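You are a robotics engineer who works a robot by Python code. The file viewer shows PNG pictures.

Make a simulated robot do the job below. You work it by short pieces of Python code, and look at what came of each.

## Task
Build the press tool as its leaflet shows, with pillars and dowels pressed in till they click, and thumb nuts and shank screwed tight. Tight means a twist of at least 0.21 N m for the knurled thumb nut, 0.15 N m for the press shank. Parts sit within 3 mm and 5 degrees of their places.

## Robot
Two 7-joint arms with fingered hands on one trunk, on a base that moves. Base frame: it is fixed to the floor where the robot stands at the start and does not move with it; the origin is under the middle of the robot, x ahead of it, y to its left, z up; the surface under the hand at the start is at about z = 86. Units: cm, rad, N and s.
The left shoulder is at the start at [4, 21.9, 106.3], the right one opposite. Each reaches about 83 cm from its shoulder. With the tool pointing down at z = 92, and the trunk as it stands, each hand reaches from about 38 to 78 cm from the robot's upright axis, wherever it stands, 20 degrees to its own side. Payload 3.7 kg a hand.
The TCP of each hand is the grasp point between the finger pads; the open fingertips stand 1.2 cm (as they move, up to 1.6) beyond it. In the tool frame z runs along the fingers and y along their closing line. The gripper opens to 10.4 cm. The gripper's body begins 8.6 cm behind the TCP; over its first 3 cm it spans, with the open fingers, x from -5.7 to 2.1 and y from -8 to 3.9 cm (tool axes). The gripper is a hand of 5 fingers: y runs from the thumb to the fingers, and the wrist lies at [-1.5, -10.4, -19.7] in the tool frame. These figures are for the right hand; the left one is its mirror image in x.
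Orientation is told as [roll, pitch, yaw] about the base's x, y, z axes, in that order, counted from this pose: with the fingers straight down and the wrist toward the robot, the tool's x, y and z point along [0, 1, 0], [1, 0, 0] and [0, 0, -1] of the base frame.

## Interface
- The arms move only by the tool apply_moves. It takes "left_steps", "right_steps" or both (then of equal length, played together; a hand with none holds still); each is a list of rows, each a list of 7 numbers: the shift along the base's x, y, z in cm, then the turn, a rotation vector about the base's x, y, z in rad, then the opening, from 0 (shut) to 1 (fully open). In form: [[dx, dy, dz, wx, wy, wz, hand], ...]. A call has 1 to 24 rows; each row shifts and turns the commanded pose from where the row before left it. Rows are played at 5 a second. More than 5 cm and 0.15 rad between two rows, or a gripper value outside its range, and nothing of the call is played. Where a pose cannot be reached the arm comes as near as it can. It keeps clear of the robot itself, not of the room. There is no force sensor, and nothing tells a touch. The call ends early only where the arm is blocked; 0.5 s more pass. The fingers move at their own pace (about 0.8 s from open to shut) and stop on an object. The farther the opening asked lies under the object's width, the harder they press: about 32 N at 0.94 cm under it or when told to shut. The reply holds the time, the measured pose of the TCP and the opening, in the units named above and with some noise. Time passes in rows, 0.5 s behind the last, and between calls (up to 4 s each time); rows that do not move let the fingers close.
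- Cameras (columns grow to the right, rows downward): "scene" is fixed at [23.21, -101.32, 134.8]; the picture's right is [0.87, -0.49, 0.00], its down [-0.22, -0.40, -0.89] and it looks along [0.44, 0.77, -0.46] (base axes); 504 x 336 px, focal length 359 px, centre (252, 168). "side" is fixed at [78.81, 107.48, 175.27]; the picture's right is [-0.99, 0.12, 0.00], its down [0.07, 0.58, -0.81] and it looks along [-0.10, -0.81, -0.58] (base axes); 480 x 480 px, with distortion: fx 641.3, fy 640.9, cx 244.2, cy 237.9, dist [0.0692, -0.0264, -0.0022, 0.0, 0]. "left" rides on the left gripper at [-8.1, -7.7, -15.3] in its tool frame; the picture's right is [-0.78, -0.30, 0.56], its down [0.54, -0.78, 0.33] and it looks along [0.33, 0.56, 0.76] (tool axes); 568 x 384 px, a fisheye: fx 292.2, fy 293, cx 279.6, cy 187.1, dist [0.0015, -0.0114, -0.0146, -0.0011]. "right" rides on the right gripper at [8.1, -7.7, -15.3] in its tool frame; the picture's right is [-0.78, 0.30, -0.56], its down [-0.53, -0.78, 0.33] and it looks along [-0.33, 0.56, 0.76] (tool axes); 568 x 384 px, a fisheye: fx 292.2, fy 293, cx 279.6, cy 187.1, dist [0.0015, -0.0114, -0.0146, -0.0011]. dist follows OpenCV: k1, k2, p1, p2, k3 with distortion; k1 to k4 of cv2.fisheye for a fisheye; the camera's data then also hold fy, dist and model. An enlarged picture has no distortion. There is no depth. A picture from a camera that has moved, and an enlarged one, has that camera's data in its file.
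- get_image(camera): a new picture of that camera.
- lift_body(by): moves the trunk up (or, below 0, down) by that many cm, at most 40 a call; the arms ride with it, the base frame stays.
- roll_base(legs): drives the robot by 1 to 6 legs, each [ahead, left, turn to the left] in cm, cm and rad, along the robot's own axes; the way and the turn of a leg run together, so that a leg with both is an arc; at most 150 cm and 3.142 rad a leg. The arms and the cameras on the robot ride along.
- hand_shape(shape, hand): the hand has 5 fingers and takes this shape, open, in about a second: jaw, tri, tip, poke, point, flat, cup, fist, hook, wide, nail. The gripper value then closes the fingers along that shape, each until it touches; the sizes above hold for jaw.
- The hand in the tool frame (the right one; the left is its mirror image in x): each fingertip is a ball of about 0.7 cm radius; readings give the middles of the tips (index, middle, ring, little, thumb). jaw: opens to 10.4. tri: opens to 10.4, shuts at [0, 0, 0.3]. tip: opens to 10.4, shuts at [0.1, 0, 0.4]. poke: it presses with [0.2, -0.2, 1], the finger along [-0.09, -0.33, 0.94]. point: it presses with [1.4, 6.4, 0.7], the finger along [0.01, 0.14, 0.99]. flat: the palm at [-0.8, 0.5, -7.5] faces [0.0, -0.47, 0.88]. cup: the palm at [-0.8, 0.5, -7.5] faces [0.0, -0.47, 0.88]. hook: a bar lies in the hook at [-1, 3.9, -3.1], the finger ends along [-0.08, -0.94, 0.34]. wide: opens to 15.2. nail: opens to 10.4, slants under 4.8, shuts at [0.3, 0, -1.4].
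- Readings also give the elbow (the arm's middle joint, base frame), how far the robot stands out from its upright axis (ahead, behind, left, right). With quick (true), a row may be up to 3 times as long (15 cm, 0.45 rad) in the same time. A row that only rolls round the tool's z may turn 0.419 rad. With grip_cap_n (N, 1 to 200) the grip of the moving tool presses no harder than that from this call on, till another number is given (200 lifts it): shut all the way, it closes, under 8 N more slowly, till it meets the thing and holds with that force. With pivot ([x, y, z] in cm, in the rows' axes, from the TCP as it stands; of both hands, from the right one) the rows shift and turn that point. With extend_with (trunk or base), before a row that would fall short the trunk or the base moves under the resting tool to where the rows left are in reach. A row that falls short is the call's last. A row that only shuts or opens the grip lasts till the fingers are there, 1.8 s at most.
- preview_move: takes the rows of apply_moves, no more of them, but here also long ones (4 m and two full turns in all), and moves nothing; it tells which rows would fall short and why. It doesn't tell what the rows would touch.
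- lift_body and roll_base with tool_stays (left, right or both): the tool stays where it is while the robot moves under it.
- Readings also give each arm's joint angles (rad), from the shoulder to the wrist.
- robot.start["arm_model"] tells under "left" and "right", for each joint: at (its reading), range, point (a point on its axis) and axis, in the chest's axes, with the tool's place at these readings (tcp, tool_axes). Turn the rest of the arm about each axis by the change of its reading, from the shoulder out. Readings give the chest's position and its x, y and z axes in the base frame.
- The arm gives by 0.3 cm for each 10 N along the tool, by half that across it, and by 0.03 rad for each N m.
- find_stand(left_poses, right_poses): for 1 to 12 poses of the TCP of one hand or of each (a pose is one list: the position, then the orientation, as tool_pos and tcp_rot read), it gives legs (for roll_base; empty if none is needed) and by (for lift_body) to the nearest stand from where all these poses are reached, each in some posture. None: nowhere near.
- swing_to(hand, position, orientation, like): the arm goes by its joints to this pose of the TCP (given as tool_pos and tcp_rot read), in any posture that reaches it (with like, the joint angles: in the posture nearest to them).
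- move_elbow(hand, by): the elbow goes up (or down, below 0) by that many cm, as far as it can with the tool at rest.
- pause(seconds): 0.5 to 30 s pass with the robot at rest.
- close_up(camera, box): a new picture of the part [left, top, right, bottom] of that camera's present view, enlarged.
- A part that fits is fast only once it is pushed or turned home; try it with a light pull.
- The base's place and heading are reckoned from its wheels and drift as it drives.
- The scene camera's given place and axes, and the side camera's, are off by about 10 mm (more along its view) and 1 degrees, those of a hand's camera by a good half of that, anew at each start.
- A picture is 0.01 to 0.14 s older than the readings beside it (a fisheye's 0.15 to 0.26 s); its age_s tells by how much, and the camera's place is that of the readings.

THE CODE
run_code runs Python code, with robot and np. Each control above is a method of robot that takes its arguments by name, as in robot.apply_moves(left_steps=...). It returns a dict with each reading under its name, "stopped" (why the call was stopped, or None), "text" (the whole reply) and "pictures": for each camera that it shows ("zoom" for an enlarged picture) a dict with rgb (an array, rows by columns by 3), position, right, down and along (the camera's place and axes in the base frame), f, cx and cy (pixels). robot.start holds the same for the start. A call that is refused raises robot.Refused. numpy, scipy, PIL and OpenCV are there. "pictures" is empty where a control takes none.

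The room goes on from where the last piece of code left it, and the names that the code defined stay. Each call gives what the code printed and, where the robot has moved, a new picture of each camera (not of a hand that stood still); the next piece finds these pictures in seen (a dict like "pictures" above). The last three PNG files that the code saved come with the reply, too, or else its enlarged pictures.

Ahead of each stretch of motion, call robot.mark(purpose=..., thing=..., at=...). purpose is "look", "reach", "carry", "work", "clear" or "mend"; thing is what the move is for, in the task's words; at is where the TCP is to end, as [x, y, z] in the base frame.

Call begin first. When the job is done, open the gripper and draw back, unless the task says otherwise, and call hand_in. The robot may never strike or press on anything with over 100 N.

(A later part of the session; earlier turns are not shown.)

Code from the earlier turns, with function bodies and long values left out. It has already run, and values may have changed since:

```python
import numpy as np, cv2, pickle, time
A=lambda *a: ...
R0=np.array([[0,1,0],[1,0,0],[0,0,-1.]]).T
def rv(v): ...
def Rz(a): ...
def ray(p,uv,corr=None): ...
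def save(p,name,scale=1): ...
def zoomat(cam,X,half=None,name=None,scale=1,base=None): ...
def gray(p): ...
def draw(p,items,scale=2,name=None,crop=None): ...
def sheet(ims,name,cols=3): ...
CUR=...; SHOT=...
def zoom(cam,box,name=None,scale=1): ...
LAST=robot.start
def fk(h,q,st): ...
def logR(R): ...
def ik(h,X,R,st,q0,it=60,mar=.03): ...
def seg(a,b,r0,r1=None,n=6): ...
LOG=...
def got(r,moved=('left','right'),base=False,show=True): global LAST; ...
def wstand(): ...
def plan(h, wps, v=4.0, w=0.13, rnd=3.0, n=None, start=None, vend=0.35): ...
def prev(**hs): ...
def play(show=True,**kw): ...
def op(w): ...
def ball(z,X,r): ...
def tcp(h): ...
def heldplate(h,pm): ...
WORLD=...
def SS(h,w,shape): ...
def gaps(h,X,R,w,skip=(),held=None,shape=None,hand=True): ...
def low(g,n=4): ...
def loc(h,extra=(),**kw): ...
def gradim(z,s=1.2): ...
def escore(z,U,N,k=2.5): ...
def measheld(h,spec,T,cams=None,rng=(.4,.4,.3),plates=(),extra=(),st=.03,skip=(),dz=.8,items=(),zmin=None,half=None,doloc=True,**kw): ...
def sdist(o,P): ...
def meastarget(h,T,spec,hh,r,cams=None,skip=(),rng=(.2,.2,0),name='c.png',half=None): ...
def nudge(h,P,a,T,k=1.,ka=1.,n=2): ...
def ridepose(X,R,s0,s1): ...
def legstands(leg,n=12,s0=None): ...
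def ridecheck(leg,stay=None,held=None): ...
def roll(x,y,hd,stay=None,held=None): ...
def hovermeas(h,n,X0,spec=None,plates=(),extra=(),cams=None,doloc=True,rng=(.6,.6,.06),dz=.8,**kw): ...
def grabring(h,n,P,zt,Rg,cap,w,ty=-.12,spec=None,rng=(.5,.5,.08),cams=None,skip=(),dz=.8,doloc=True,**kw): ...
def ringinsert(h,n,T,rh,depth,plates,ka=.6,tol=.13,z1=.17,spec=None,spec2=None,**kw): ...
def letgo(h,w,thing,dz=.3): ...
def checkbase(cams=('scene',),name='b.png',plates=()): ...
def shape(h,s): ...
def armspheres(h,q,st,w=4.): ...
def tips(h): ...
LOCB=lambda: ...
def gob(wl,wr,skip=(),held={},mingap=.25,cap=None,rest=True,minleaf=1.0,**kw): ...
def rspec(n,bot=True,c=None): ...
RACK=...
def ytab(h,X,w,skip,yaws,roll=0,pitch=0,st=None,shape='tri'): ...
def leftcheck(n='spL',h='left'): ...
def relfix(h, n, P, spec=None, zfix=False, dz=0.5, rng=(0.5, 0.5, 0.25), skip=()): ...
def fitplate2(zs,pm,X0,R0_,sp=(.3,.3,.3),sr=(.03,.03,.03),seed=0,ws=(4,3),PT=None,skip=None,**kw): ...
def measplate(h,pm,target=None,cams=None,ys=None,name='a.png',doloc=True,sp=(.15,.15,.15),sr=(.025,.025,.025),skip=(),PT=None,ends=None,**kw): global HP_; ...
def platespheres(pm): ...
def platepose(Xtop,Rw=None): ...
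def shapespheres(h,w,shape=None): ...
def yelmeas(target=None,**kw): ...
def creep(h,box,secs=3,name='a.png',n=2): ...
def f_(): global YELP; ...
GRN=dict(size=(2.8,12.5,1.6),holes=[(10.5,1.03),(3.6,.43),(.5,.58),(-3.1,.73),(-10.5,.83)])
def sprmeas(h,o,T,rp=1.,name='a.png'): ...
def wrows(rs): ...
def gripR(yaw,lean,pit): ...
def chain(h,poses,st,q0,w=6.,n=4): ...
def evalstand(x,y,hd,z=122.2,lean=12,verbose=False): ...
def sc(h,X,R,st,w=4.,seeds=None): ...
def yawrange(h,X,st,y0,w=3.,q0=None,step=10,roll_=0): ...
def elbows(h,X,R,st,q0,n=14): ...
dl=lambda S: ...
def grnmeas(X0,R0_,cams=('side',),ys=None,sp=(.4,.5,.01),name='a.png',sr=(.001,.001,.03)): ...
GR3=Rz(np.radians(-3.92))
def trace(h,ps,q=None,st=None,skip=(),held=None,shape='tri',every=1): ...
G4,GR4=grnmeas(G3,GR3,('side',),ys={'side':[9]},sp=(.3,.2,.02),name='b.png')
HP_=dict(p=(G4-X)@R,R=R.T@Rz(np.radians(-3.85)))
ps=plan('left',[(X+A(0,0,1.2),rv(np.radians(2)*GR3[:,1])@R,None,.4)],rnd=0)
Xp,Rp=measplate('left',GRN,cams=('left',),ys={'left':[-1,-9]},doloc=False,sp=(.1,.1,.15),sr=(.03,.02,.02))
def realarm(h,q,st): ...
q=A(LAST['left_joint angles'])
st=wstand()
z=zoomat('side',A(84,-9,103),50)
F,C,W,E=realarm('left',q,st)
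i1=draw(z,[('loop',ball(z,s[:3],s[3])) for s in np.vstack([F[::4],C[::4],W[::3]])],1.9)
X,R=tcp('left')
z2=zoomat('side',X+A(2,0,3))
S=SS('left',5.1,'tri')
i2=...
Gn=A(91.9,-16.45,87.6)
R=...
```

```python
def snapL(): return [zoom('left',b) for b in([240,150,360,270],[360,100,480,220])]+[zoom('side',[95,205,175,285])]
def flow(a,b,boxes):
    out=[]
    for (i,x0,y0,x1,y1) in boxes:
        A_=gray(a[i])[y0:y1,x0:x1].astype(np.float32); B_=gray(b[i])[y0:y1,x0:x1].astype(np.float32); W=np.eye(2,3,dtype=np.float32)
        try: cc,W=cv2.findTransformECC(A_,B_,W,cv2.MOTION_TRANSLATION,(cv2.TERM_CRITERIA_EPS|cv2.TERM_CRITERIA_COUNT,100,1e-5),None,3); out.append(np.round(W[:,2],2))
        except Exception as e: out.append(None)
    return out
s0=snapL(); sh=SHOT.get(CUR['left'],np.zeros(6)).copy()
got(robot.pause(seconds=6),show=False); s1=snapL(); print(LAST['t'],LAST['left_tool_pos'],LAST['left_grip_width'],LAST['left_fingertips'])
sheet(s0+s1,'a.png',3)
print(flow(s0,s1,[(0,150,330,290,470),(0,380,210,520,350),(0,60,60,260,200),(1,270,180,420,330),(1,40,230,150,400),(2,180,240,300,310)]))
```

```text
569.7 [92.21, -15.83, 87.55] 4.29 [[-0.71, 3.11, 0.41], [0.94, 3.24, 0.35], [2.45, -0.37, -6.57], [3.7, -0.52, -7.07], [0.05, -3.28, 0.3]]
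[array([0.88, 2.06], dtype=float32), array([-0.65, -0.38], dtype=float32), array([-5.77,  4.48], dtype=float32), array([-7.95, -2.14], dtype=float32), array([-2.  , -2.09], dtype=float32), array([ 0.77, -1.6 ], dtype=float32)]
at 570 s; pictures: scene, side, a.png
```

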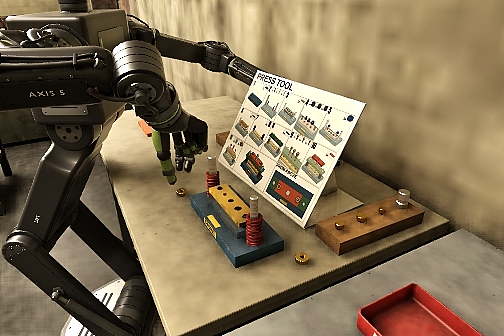

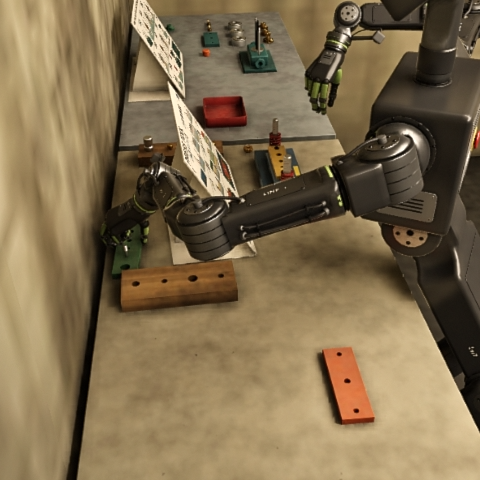

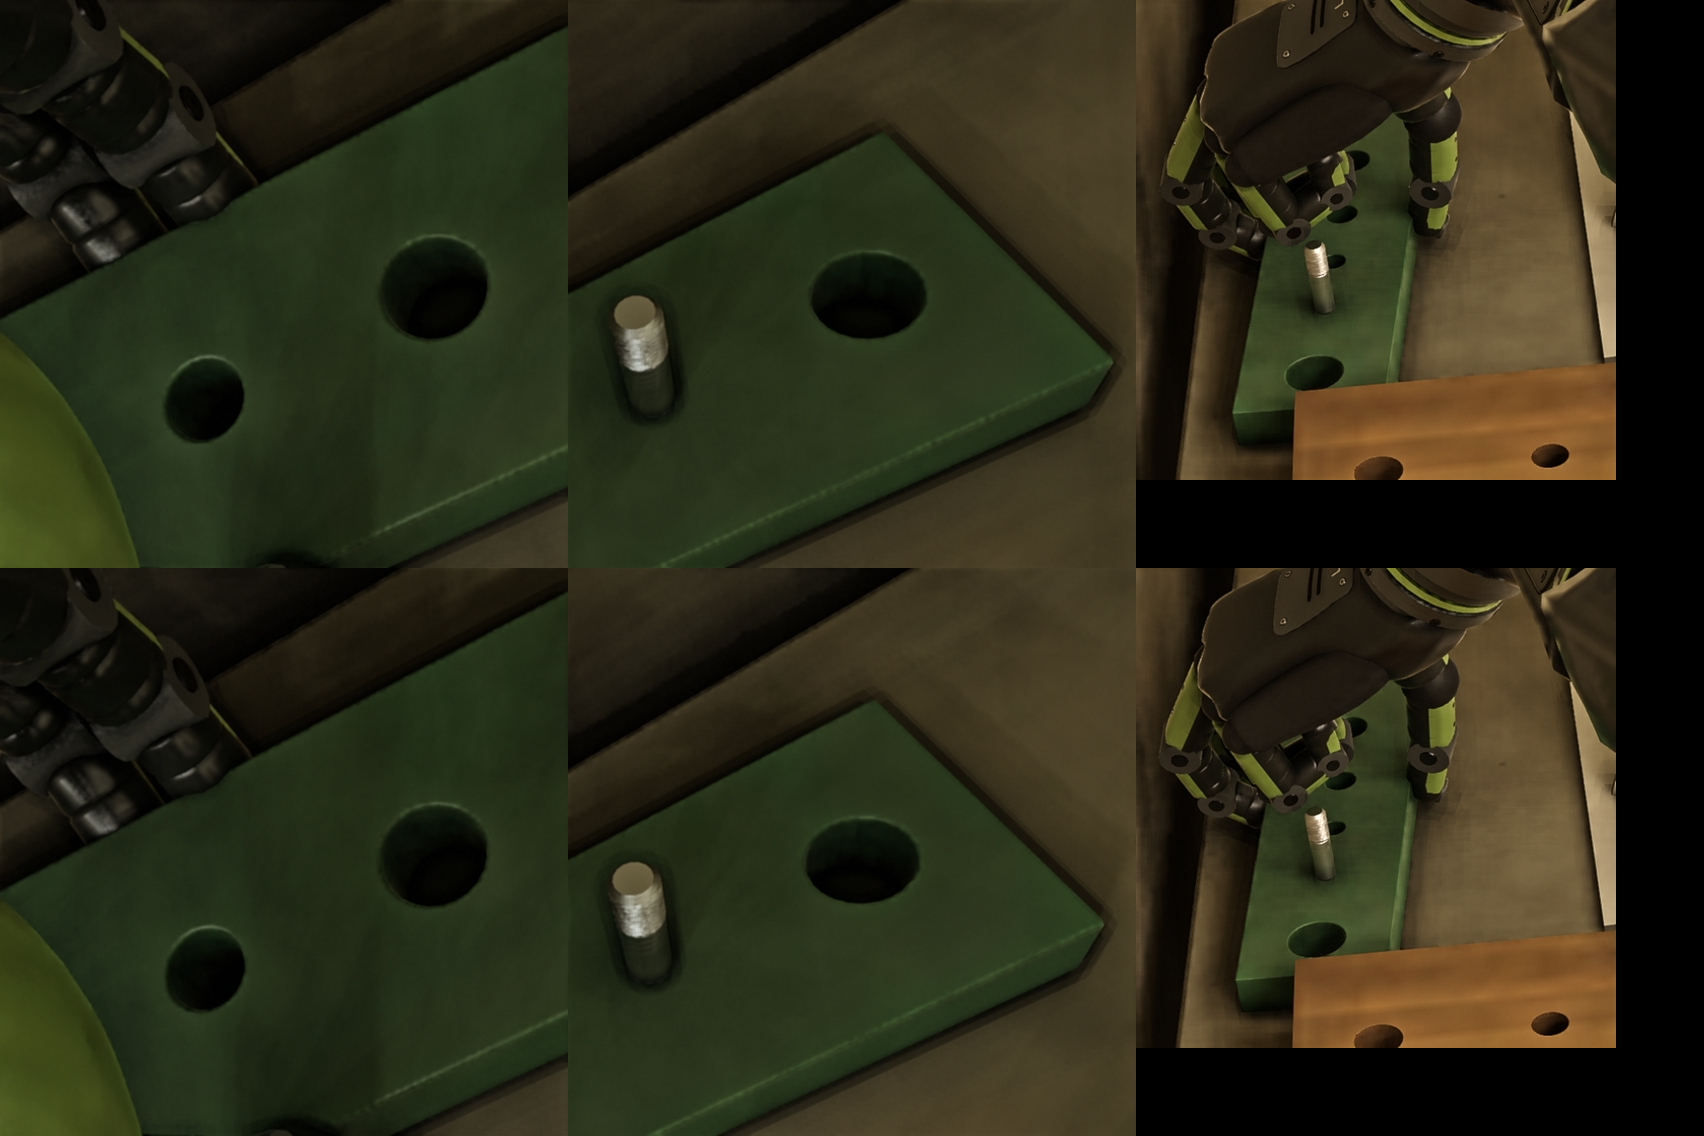

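```python
X,R=tcp('left')
def onplane(z,uv,X,R,xt):
    t,d=ray(z,A(uv)); n=R[:,0]; s=((X+xt*n-t)@n)/(d@n); return (t+s*d-X)@R
for nm,uv,xt in(('pip',(1178-912,538),1.75),('dip',(1246-912,622),1.6),('thumb ip',(1652-912,538),.85),('little pip',(1398-912,612),5.3),('little dip',(1474-912,549),4.7)):
    print(nm,onplane(z2,A(uv)/1.9,X,R,xt))
def wallgap(X,R,w):
    k=w/2+.7; S=A([[sx,3.2+.68*k,-3.4,.85] for sx in(-1,1)]+[[sx,k+1.35,-1.1,.75] for sx in(-.9,.9)]+[[4.8,2.8,-4.4,.9],[4.8,2.8,-9,1.1],[1,2.8,-9,1.2]]); P=S[:,:3]@R.T+X
    return (99.35+.026*P[:,1]-P[:,0]-S[:,3]).min()
print('wall now',wallgap(X,R,5.1))
q=A(LAST['left_joint angles']); st=wstand()
for cx in(91.8,91.3):
 for yw in(-10,-14,-18,-22):
  o=[]
  for lean in(0,3):
    R=gripR(yw,lean,0); Xg=A(cx,-16.5,86.8)-R@A(0,-.05,.36); qq,e=ik('left',Xg,R,st,q); g=gaps('left',Xg,R,6.3,('bench',),shape='tri')
    o.append('lean %d F/C/W %s cam %.1f wall %.2f'%(lean,np.round([dl(S) for S in realarm('left',qq,st)[:3]],1),g['leaf'],wallgap(Xg,R,6.3)))
  c=A(cx,-16.5,0)+A([(2.77,12.53,0),(-2.77,12.53,0),(-2.77,-12.53,0)])@Rz(np.radians(yw)).T
  print(cx,yw,' | '.join(o),np.round(c[:,:2],1).tolist())
```

```text
pip [ 1.75   5.535 -3.324]
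dip [ 1.6    4.709 -0.518]
thumb ip [ 0.85  -3.687 -1.543]
little pip [ 5.3    0.599 -4.678]
little dip [ 4.7   -1.025 -5.729]
wall now 0.6330824619568404
91.8 -10 lean 0 F/C/W [ 0.9 -0.   1.3] cam 2.9 wall 0.32 | lean 3 F/C/W [1.4 0.5 1.6] cam 3.2 wall 0.29 [[96.7, -4.6], [91.2, -3.7], [86.9, -28.4]]
91.8 -14 lean 0 F/C/W [1.2 0.4 1.6] cam 2.5 wall 0.32 | lean 3 F/C/W [1.7 0.9 1.9] cam 2.8 wall 0.28 [[97.5, -5.0], [92.1, -3.7], [86.1, -28.0]]
91.8 -18 lean 0 F/C/W [1.6 0.7 1.8] cam 2.1 wall 0.36 | lean 3 F/C/W [2.2 1.3 2.2] cam 2.5 wall 0.30 [[98.3, -5.4], [93.0, -3.7], [85.3, -27.6]]
91.8 -22 lean 0 F/C/W [2.  1.2 2.1] cam 1.8 wall 0.42 | lean 3 F/C/W [2.6 1.8 2.5] cam 2.3 wall 0.35 [[99.1, -5.9], [93.9, -3.8], [84.5, -27.1]]
91.3 -10 lean 0 F/C/W [ 0.6 -0.3  0.9] cam 2.4 wall 0.82 | lean 3 F/C/W [1.  0.1 1.1] cam 2.7 wall 0.79 [[96.2, -4.6], [90.7, -3.7], [86.4, -28.4]]
91.3 -14 lean 0 F/C/W [0.9 0.1 1.1] cam 2.0 wall 0.82 | lean 3 F/C/W [1.4 0.6 1.4] cam 2.3 wall 0.78 [[97.0, -5.0], [91.6, -3.7], [85.6, -28.0]]
91.3 -18 lean 0 F/C/W [1.3 0.4 1.4] cam 1.7 wall 0.86 | lean 3 F/C/W [1.8 1.  1.8] cam 2.0 wall 0.80 [[97.8, -5.4], [92.5, -3.7], [84.8, -27.6]]
91.3 -22 lean 0 F/C/W [1.7 0.8 1.7] cam 1.4 wall 0.92 | lean 3 F/C/W [2.3 1.4 2.1] cam 1.8 wall 0.85 [[98.6, -5.9], [93.4, -3.8], [84.0, -27.1]]
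at 570 s; pictures: none, as the robot has not moved
```

```python
robot.mark(purpose='mend',thing='green punch holder plate',at=[91.5,-16.5,87.1])
loc('left',base=False,extra=[RACK],plates=[],name=None) if False else None
SHOT[CUR['left']]=A(0,0,0,.1,.14,-.05)
X,R=tcp('left'); Xp,Rp=measplate('left',GRN,cams=('left',),ys={'left':[-1,-9]},doloc=False,sp=(.15,.15,.15),sr=(.03,.02,.02),name='c.png')
yaw0=np.degrees(logR(Rp)[2]); dR=Rz(np.radians(-18-yaw0)); Ct=A(91.5,-16.55,Xp[2]-.5)
Xn=Ct+dR@(X-Xp); Rn=dR@rv(np.radians(-1.5)*GR3[:,1])@R
ps=plan('left',[(X+A(-.1,0,-.5),None,None,.5),(Xn,Rn,None,.5)],rnd=0,w=.05); print(len(ps)); qq=A(LAST['left_joint angles'])
for p in ps[::2]+ps[-1:]:
    qq,e=ik('left',p[0],p[1],st,qq); print(np.round([dl(S) for S in realarm('left',qq,st)[:3]],1),round(wallgap(p[0],p[1],5.1),2),round(gaps('left',p[0],p[1],5.1)['leaf'],1))
assert prev(left=ps)
play(left=ps+[(Xn+A(0,0,-.1),Rn,0.),(Xn+A(0,0,-.1),Rn,op(6.1)),(Xn+A(0,0,-.1),Rn,op(6.1))],show=False)
print(LAST['left_tool_pos'],LAST['left_grip_width'],LAST['left_fingertips'])
G5,GR5=grnmeas(A(91.5,-16.55,87.6),Rz(np.radians(-18)),('side',),ys={'side':[8]},sp=(.4,.4,.005),sr=(.001,.001,.05),name='b.png')
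```

```text
fit [ 0.007  0.016 -0.061  0.004 -0.     0.014] ['left 74/94', 'left 73/87']
held [-0.342 -0.081  0.01 ] [ 0.205 -0.017  0.012] plate [ 91.842 -16.645  87.576] rot [-0.009  0.014 -0.071]
7
[2.4 1.6 2.1] 0.54 5.0
[2.8 2.  2.5] 0.63 4.5
[3.5 2.6 2.9] 0.64 3.9
[4.2 3.4 3.4] 0.71 3.5
[4.2 3.4 3.4] 0.71 3.5
preview: ['every row is in reach']
[91.96, -15.52, 87.51] 6.3 [[-0.86, 3.81, 0.35], [0.87, 3.81, 0.41], [2.42, -0.72, -5.49], [3.63, -0.82, -6.19], [-0.05, -3.88, 0.3]]
fit [ 0.107  0.098  0.002 -0.001  0.001  0.097] ['side 169/196']
green [ 91.607 -16.452  87.602] [ -0.061   0.031 -12.463]
at 573 s; pictures: scene, left, side, c.png, b.png
```

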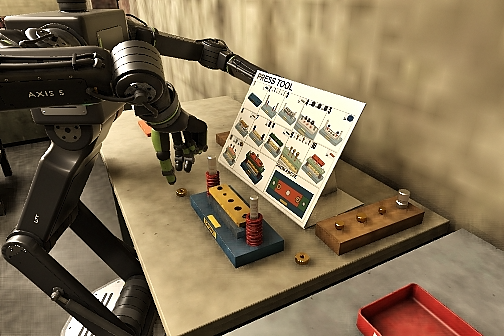

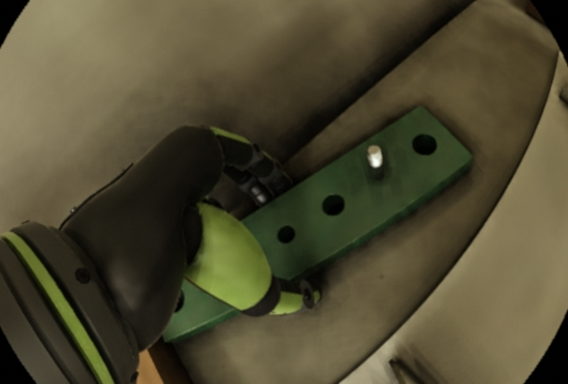

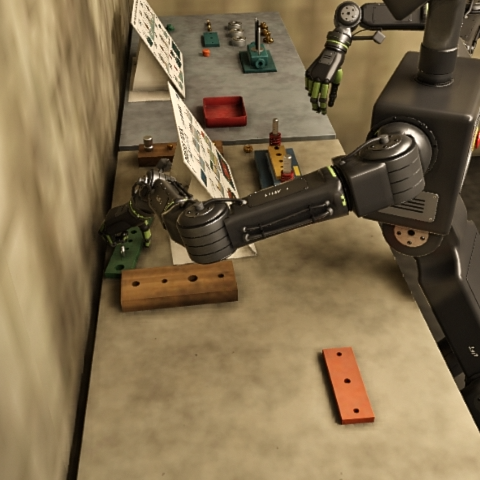

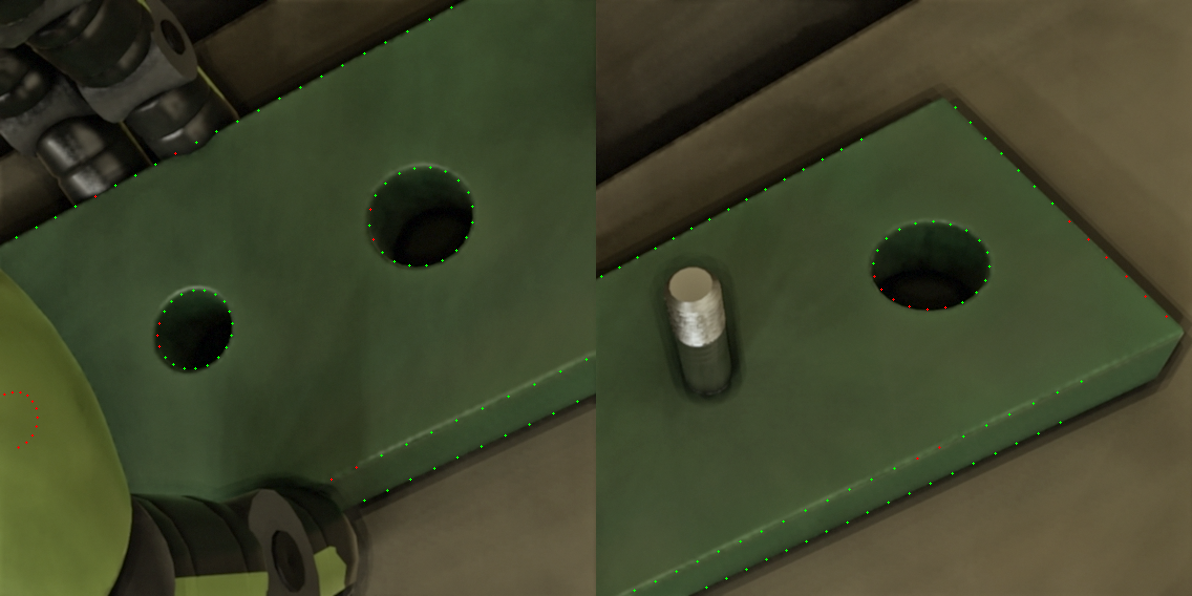

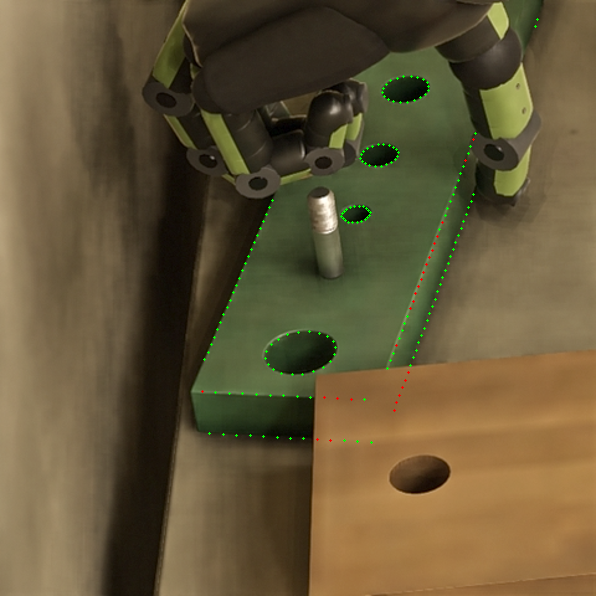

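```python
G5[2]=87.6; GR5=Rz(np.radians(-12.46))
loc('left',base=False,plates=[(GRN,G5,GR5)],extra=[RACK],name=None); print((tips('left')-G5)@GR5)
X,R=tcp('left'); Rg=gripR(-15,3,-.3); Xg=A(G5[0],G5[1],86.72)+GR5@A(0,-.02,0)-Rg@A(0,-.03,.36)
ps=plan('left',[(A(Xg[0],Xg[1],X[2]),Rg,op(6.1),.5),(Xg,Rg,op(6.1),.3)],rnd=0,w=.05); qq=A(LAST['left_joint angles']); sh=SHOT[CUR['left']].copy()
for p in ps:
    qq,e=ik('left',p[0],p[1],st,qq); g=gaps('left',p[0],p[1],6.3); print(p[0],np.round([dl(S) for S in realarm('left',qq,st)[:3]],1),round(wallgap(p[0],p[1],6.3),2),round(g['leaf'],1))
assert prev(left=ps); play(left=ps,show=False); SHOT[CUR['left']]=sh
loc('left',base=False,plates=[(GRN,G5,GR5)],extra=[RACK],name='b.png'); print((tips('left')-G5)@GR5,(tcp('left')[0]-G5)@GR5,LAST['left_tool_pos'])
print([round(dl(S),2) for S in realarm('left',A(LAST['left_joint angles']),st)])
sheet([draw(zoomat('side',A(84,-9,103),50),[],1.8),draw(zoomat('side',G5+A(1,2,3)),[],1.8)],'a.png',2)
```

```text
located left d [0.199 0.272 0.052] [0.004 0.002 0.001] good 132/168 tcp [ 91.765 -15.93   87.451]
[[ 3.726 -0.785 -0.343]
 [ 3.908  0.884 -0.766]
 [-3.829  0.862 -0.397]]
[ 91.765 -15.93   87.451] [4.2 3.4 3.3] 0.23 3.8
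[ 91.73  -16.071  87.451] [3.4 2.5 2.8] 0.31 3.4
[ 91.696 -16.213  87.451] [2.7 1.8 2.3] 0.39 3.1
[ 91.661 -16.354  87.451] [2.  1.2 1.9] 0.46 2.8
[ 91.634 -16.461  87.368] [1.6 0.7 1.6] 0.52 2.5
[ 91.634 -16.461  87.08 ] [1.7 0.8 1.7] 0.52 2.4
preview: ['every row is in reach']
located left d [ 0.17   0.172 -0.028] [0.001 0.006 0.001] good 131/167 tcp [ 91.67  -16.415  87.171]
[[ 3.822 -0.997 -0.702]
 [ 3.812  0.761 -0.83 ]
 [-3.823  0.158 -0.755]] [ 0.053  0.051 -0.429] [91.91, -16.19, 87.11]
[np.float64(1.76), np.float64(0.88), np.float64(1.84), np.float64(10.11)]
at 575 s; pictures: scene, left, side, b.png, a.png
```

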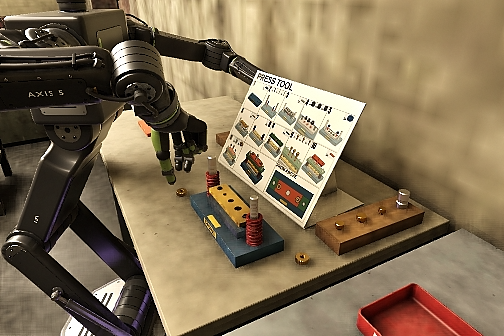

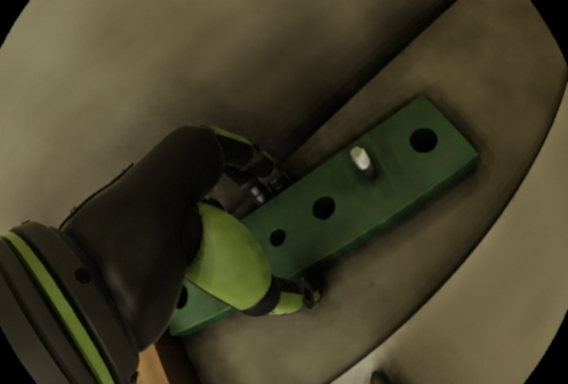

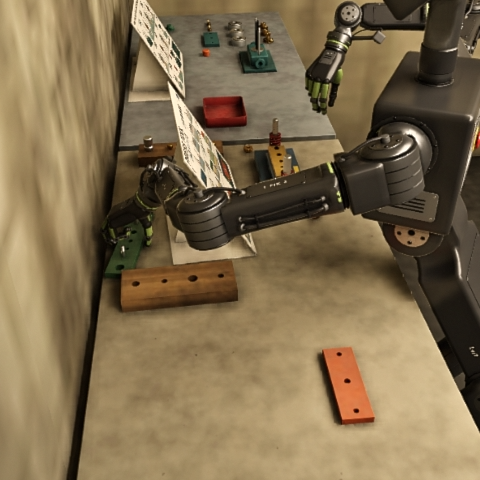

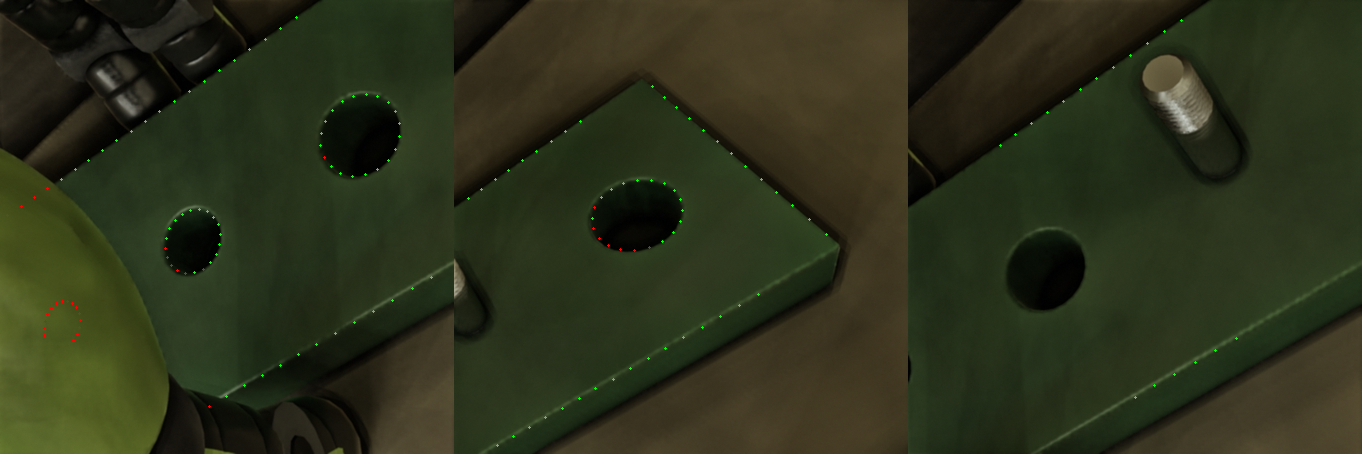

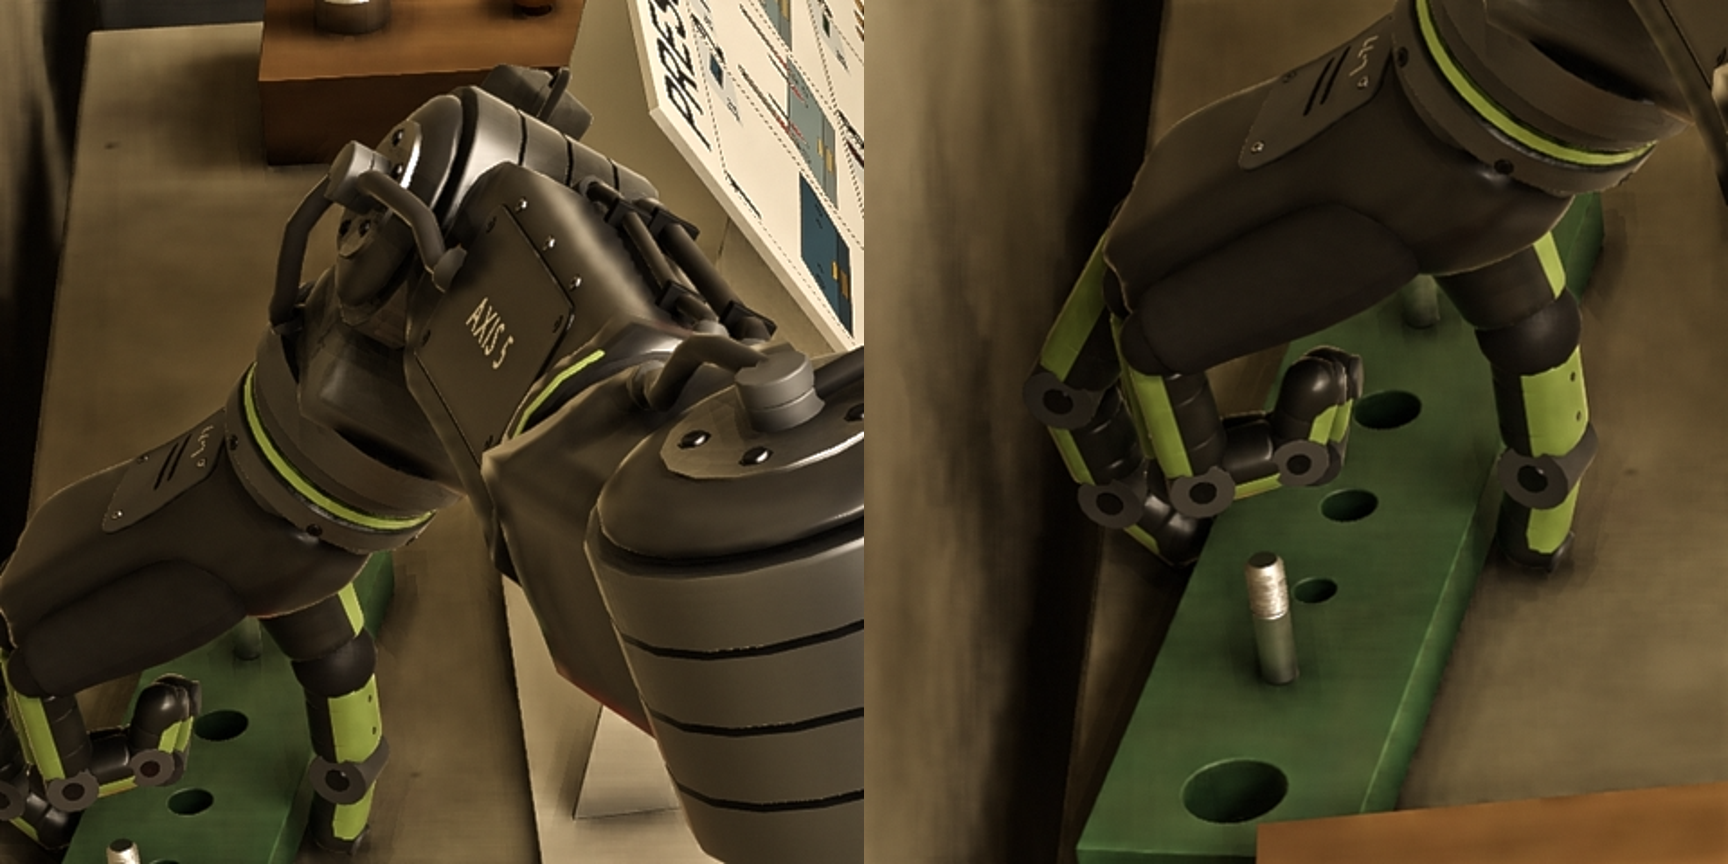

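```python
sh=SHOT[CUR['left']].copy()
play(left=wrows([[0,-.04,-.25,0,0,0,op(6.1)],[0,0,0,0,0,0,op(6.1)],[0,0,0,0,0,0,0.]]),grip_cap_n=40,show=False,hold=1); SHOT[CUR['left']]=sh.copy()
print(LAST['left_tool_pos'],LAST['left_grip_width'],LAST['left_fingertips'])
X,R=tcp('left'); HP_=dict(p=(G5-X)@R,R=R.T@GR5)
Xp,Rp=measplate('left',GRN,cams=('left',),ys={'left':[-1,-9]},doloc=False,sp=(.15,.15,.15),sr=(.02,.02,.03),name='c.png'); HP0=dict(HP_)
def depths(h='left'): return ((A(LAST[h+'_fingertips'])[[0,1,4]]-HP_['p'])@HP_['R'])
print(depths())
robot.mark(purpose='carry',thing='green punch holder plate',at=[51.9,-40.6,96.0])
ps=plan('left',[(X+A(0,0,1.8),rv(np.radians(2.2)*Rp[:,1])@R,None,.45)],rnd=0); qq=A(LAST['left_joint angles'])
for p in ps[-1:]:
    qq,e=ik('left',p[0]-A(0,0,1),p[1],st,qq); print(np.round([dl(S) for S in realarm('left',qq,st)[:3]],1),round(wallgap(p[0],p[1],5.1),2))
play(left=ps,show=False); SHOT[CUR['left']]=sh.copy(); print(LAST['t'],LAST['left_tool_pos'],LAST['left_grip_width'],LAST['left_fingertips'])
Xp,Rp=measplate('left',GRN,cams=('left',),ys={'left':[-1,-9]},doloc=False,sp=(.15,.15,.15),sr=(.02,.02,.03),name='a.png'); print(depths()); s0=snapL()
save(s0[2],'b.png',1.6)
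```

```text
[92.03, -16.12, 87.09] 4.5 [[-0.95, 3.18, 0.42], [0.9, 3.15, 0.31], [2.58, -0.73, -5.97], [3.57, -0.7, -6.57], [-0.02, -3.36, 0.3]]
fit [ 0.119 -0.067  0.05  -0.001  0.011 -0.002] ['left 66/89', 'left 69/76']
held [ 0.005 -0.136 -0.488] [0.052 0.014 0.043] plate [ 91.725 -16.52   87.65 ] rot [-0.002  0.011 -0.219]
[[ 3.283 -1.141 -0.808]
 [ 3.331  0.711 -0.795]
 [-3.212  0.071 -0.834]]
[1.8 0.9 1.9] 0.57
578.7 [92.08, -16.1, 88.61] 4.09 [[-0.95, 3.18, 0.42], [0.8, 3.26, 0.37], [2.49, -0.53, -6.52], [3.75, -0.55, -7.03], [-0.02, -3.36, 0.3]]
fit [ 0.019 -0.042 -0.222 -0.008  0.012 -0.017] ['left 61/92', 'left 61/76']
held [-0.018 -0.099 -0.266] [0.043 0.024 0.026] plate [ 91.802 -16.72   88.724] rot [-0.008  0.061 -0.236]
[[ 3.268 -1.043 -0.566]
 [ 3.393  0.705 -0.588]
 [-3.246  0.056 -0.645]]
at 579 s; pictures: scene, left, side, c.png, a.png, b.png
```

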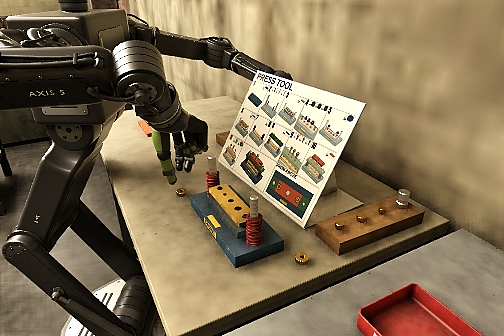

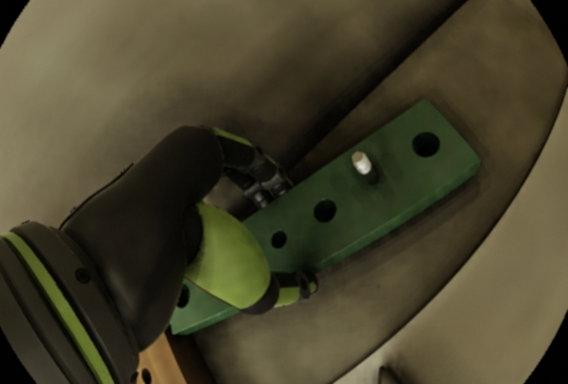

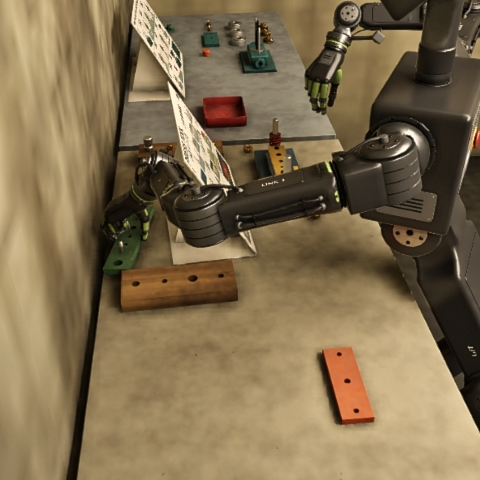

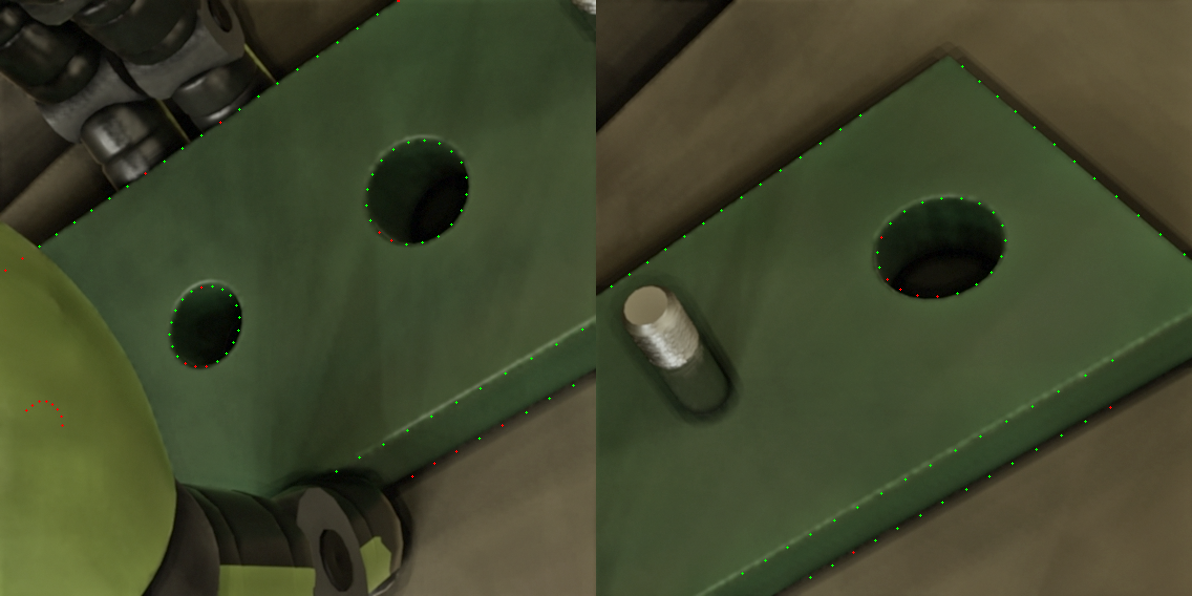

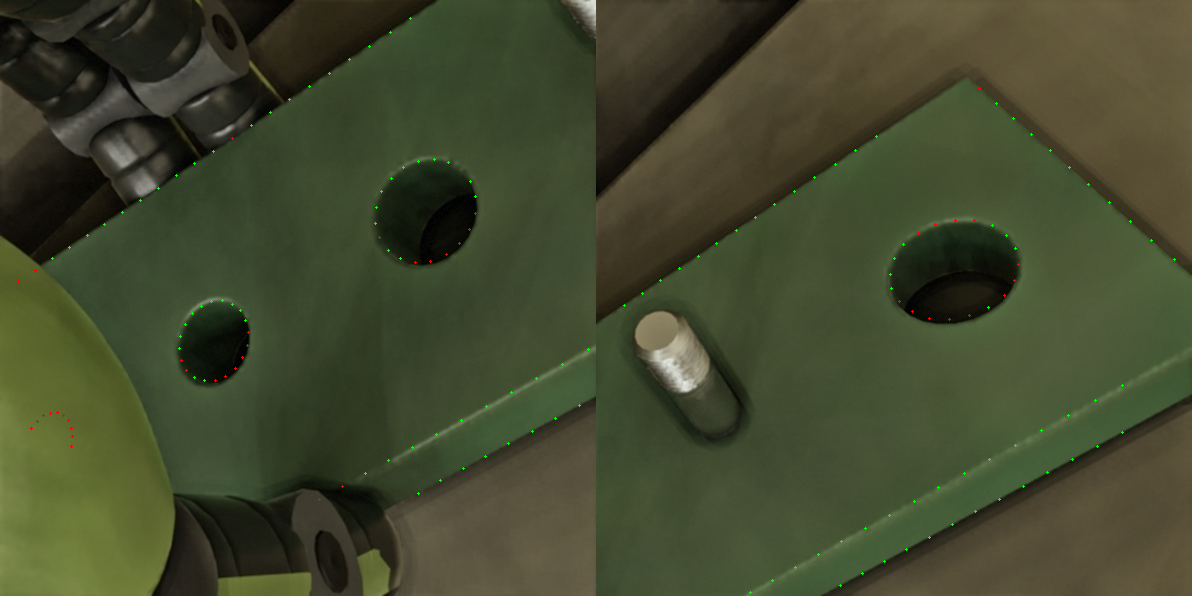

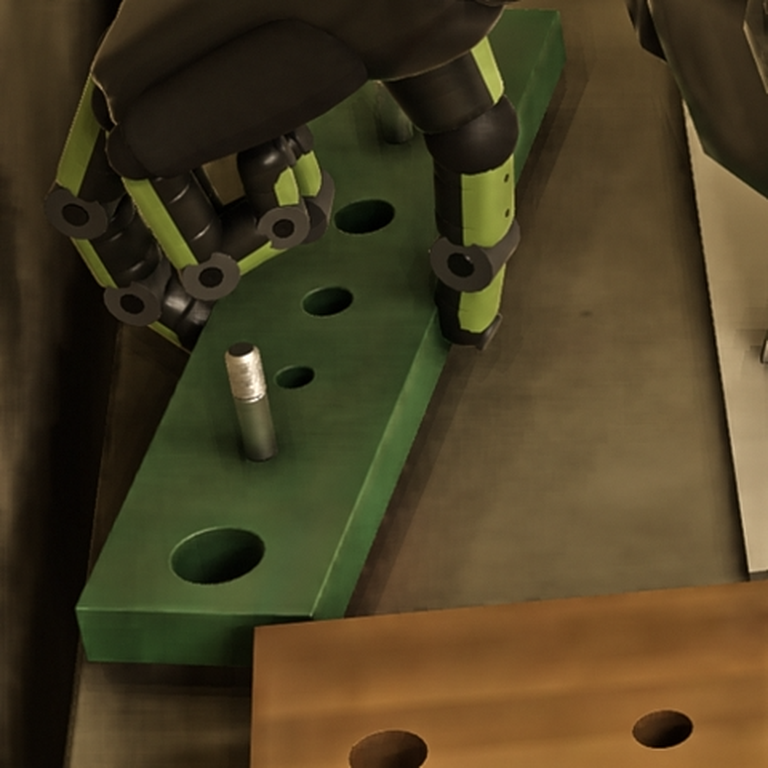

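```python
got(robot.pause(seconds=4),show=False); SHOT[CUR['left']]=sh.copy(); s1=snapL(); print(LAST['t'],LAST['left_tool_pos'],LAST['left_grip_width'],LAST['left_fingertips'])
print(flow(s0,s1,[(0,170,330,330,490),(0,380,190,540,350),(0,60,60,260,200),(1,290,160,470,320),(1,40,230,170,420),(2,100,310,200,380)]))
Xp,Rp=measplate('left',GRN,cams=('left',),ys={'left':[-1,-9]},doloc=False,sp=(.1,.1,.1),sr=(.02,.02,.02),name='c.png'); print(depths())
sheet(s0+s1,'a.png',3)
```

```text
582.7 [92.08, -16.08, 88.62] 4.09 [[-0.95, 3.18, 0.42], [0.8, 3.26, 0.37], [2.49, -0.53, -6.52], [3.75, -0.55, -7.03], [-0.02, -3.36, 0.3]]
[array([ 0.13, -0.18], dtype=float32), array([0.56, 0.22], dtype=float32), array([ 0.04, -0.02], dtype=float32), array([0.11, 1.26], dtype=float32), array([0.95, 0.49], dtype=float32), array([0.03, 0.68], dtype=float32)]
fit [-0.011 -0.007  0.002  0.004 -0.002  0.   ] ['left 63/93', 'left 66/77']
held [-0.027 -0.108 -0.267] [0.047 0.023 0.026] plate [ 91.785 -16.707  88.728] rot [-0.003  0.059 -0.235]
[[ 3.277 -1.038 -0.566]
 [ 3.402  0.709 -0.596]
 [-3.237  0.064 -0.643]]
at 583 s; pictures: scene, side, c.png, a.png
```

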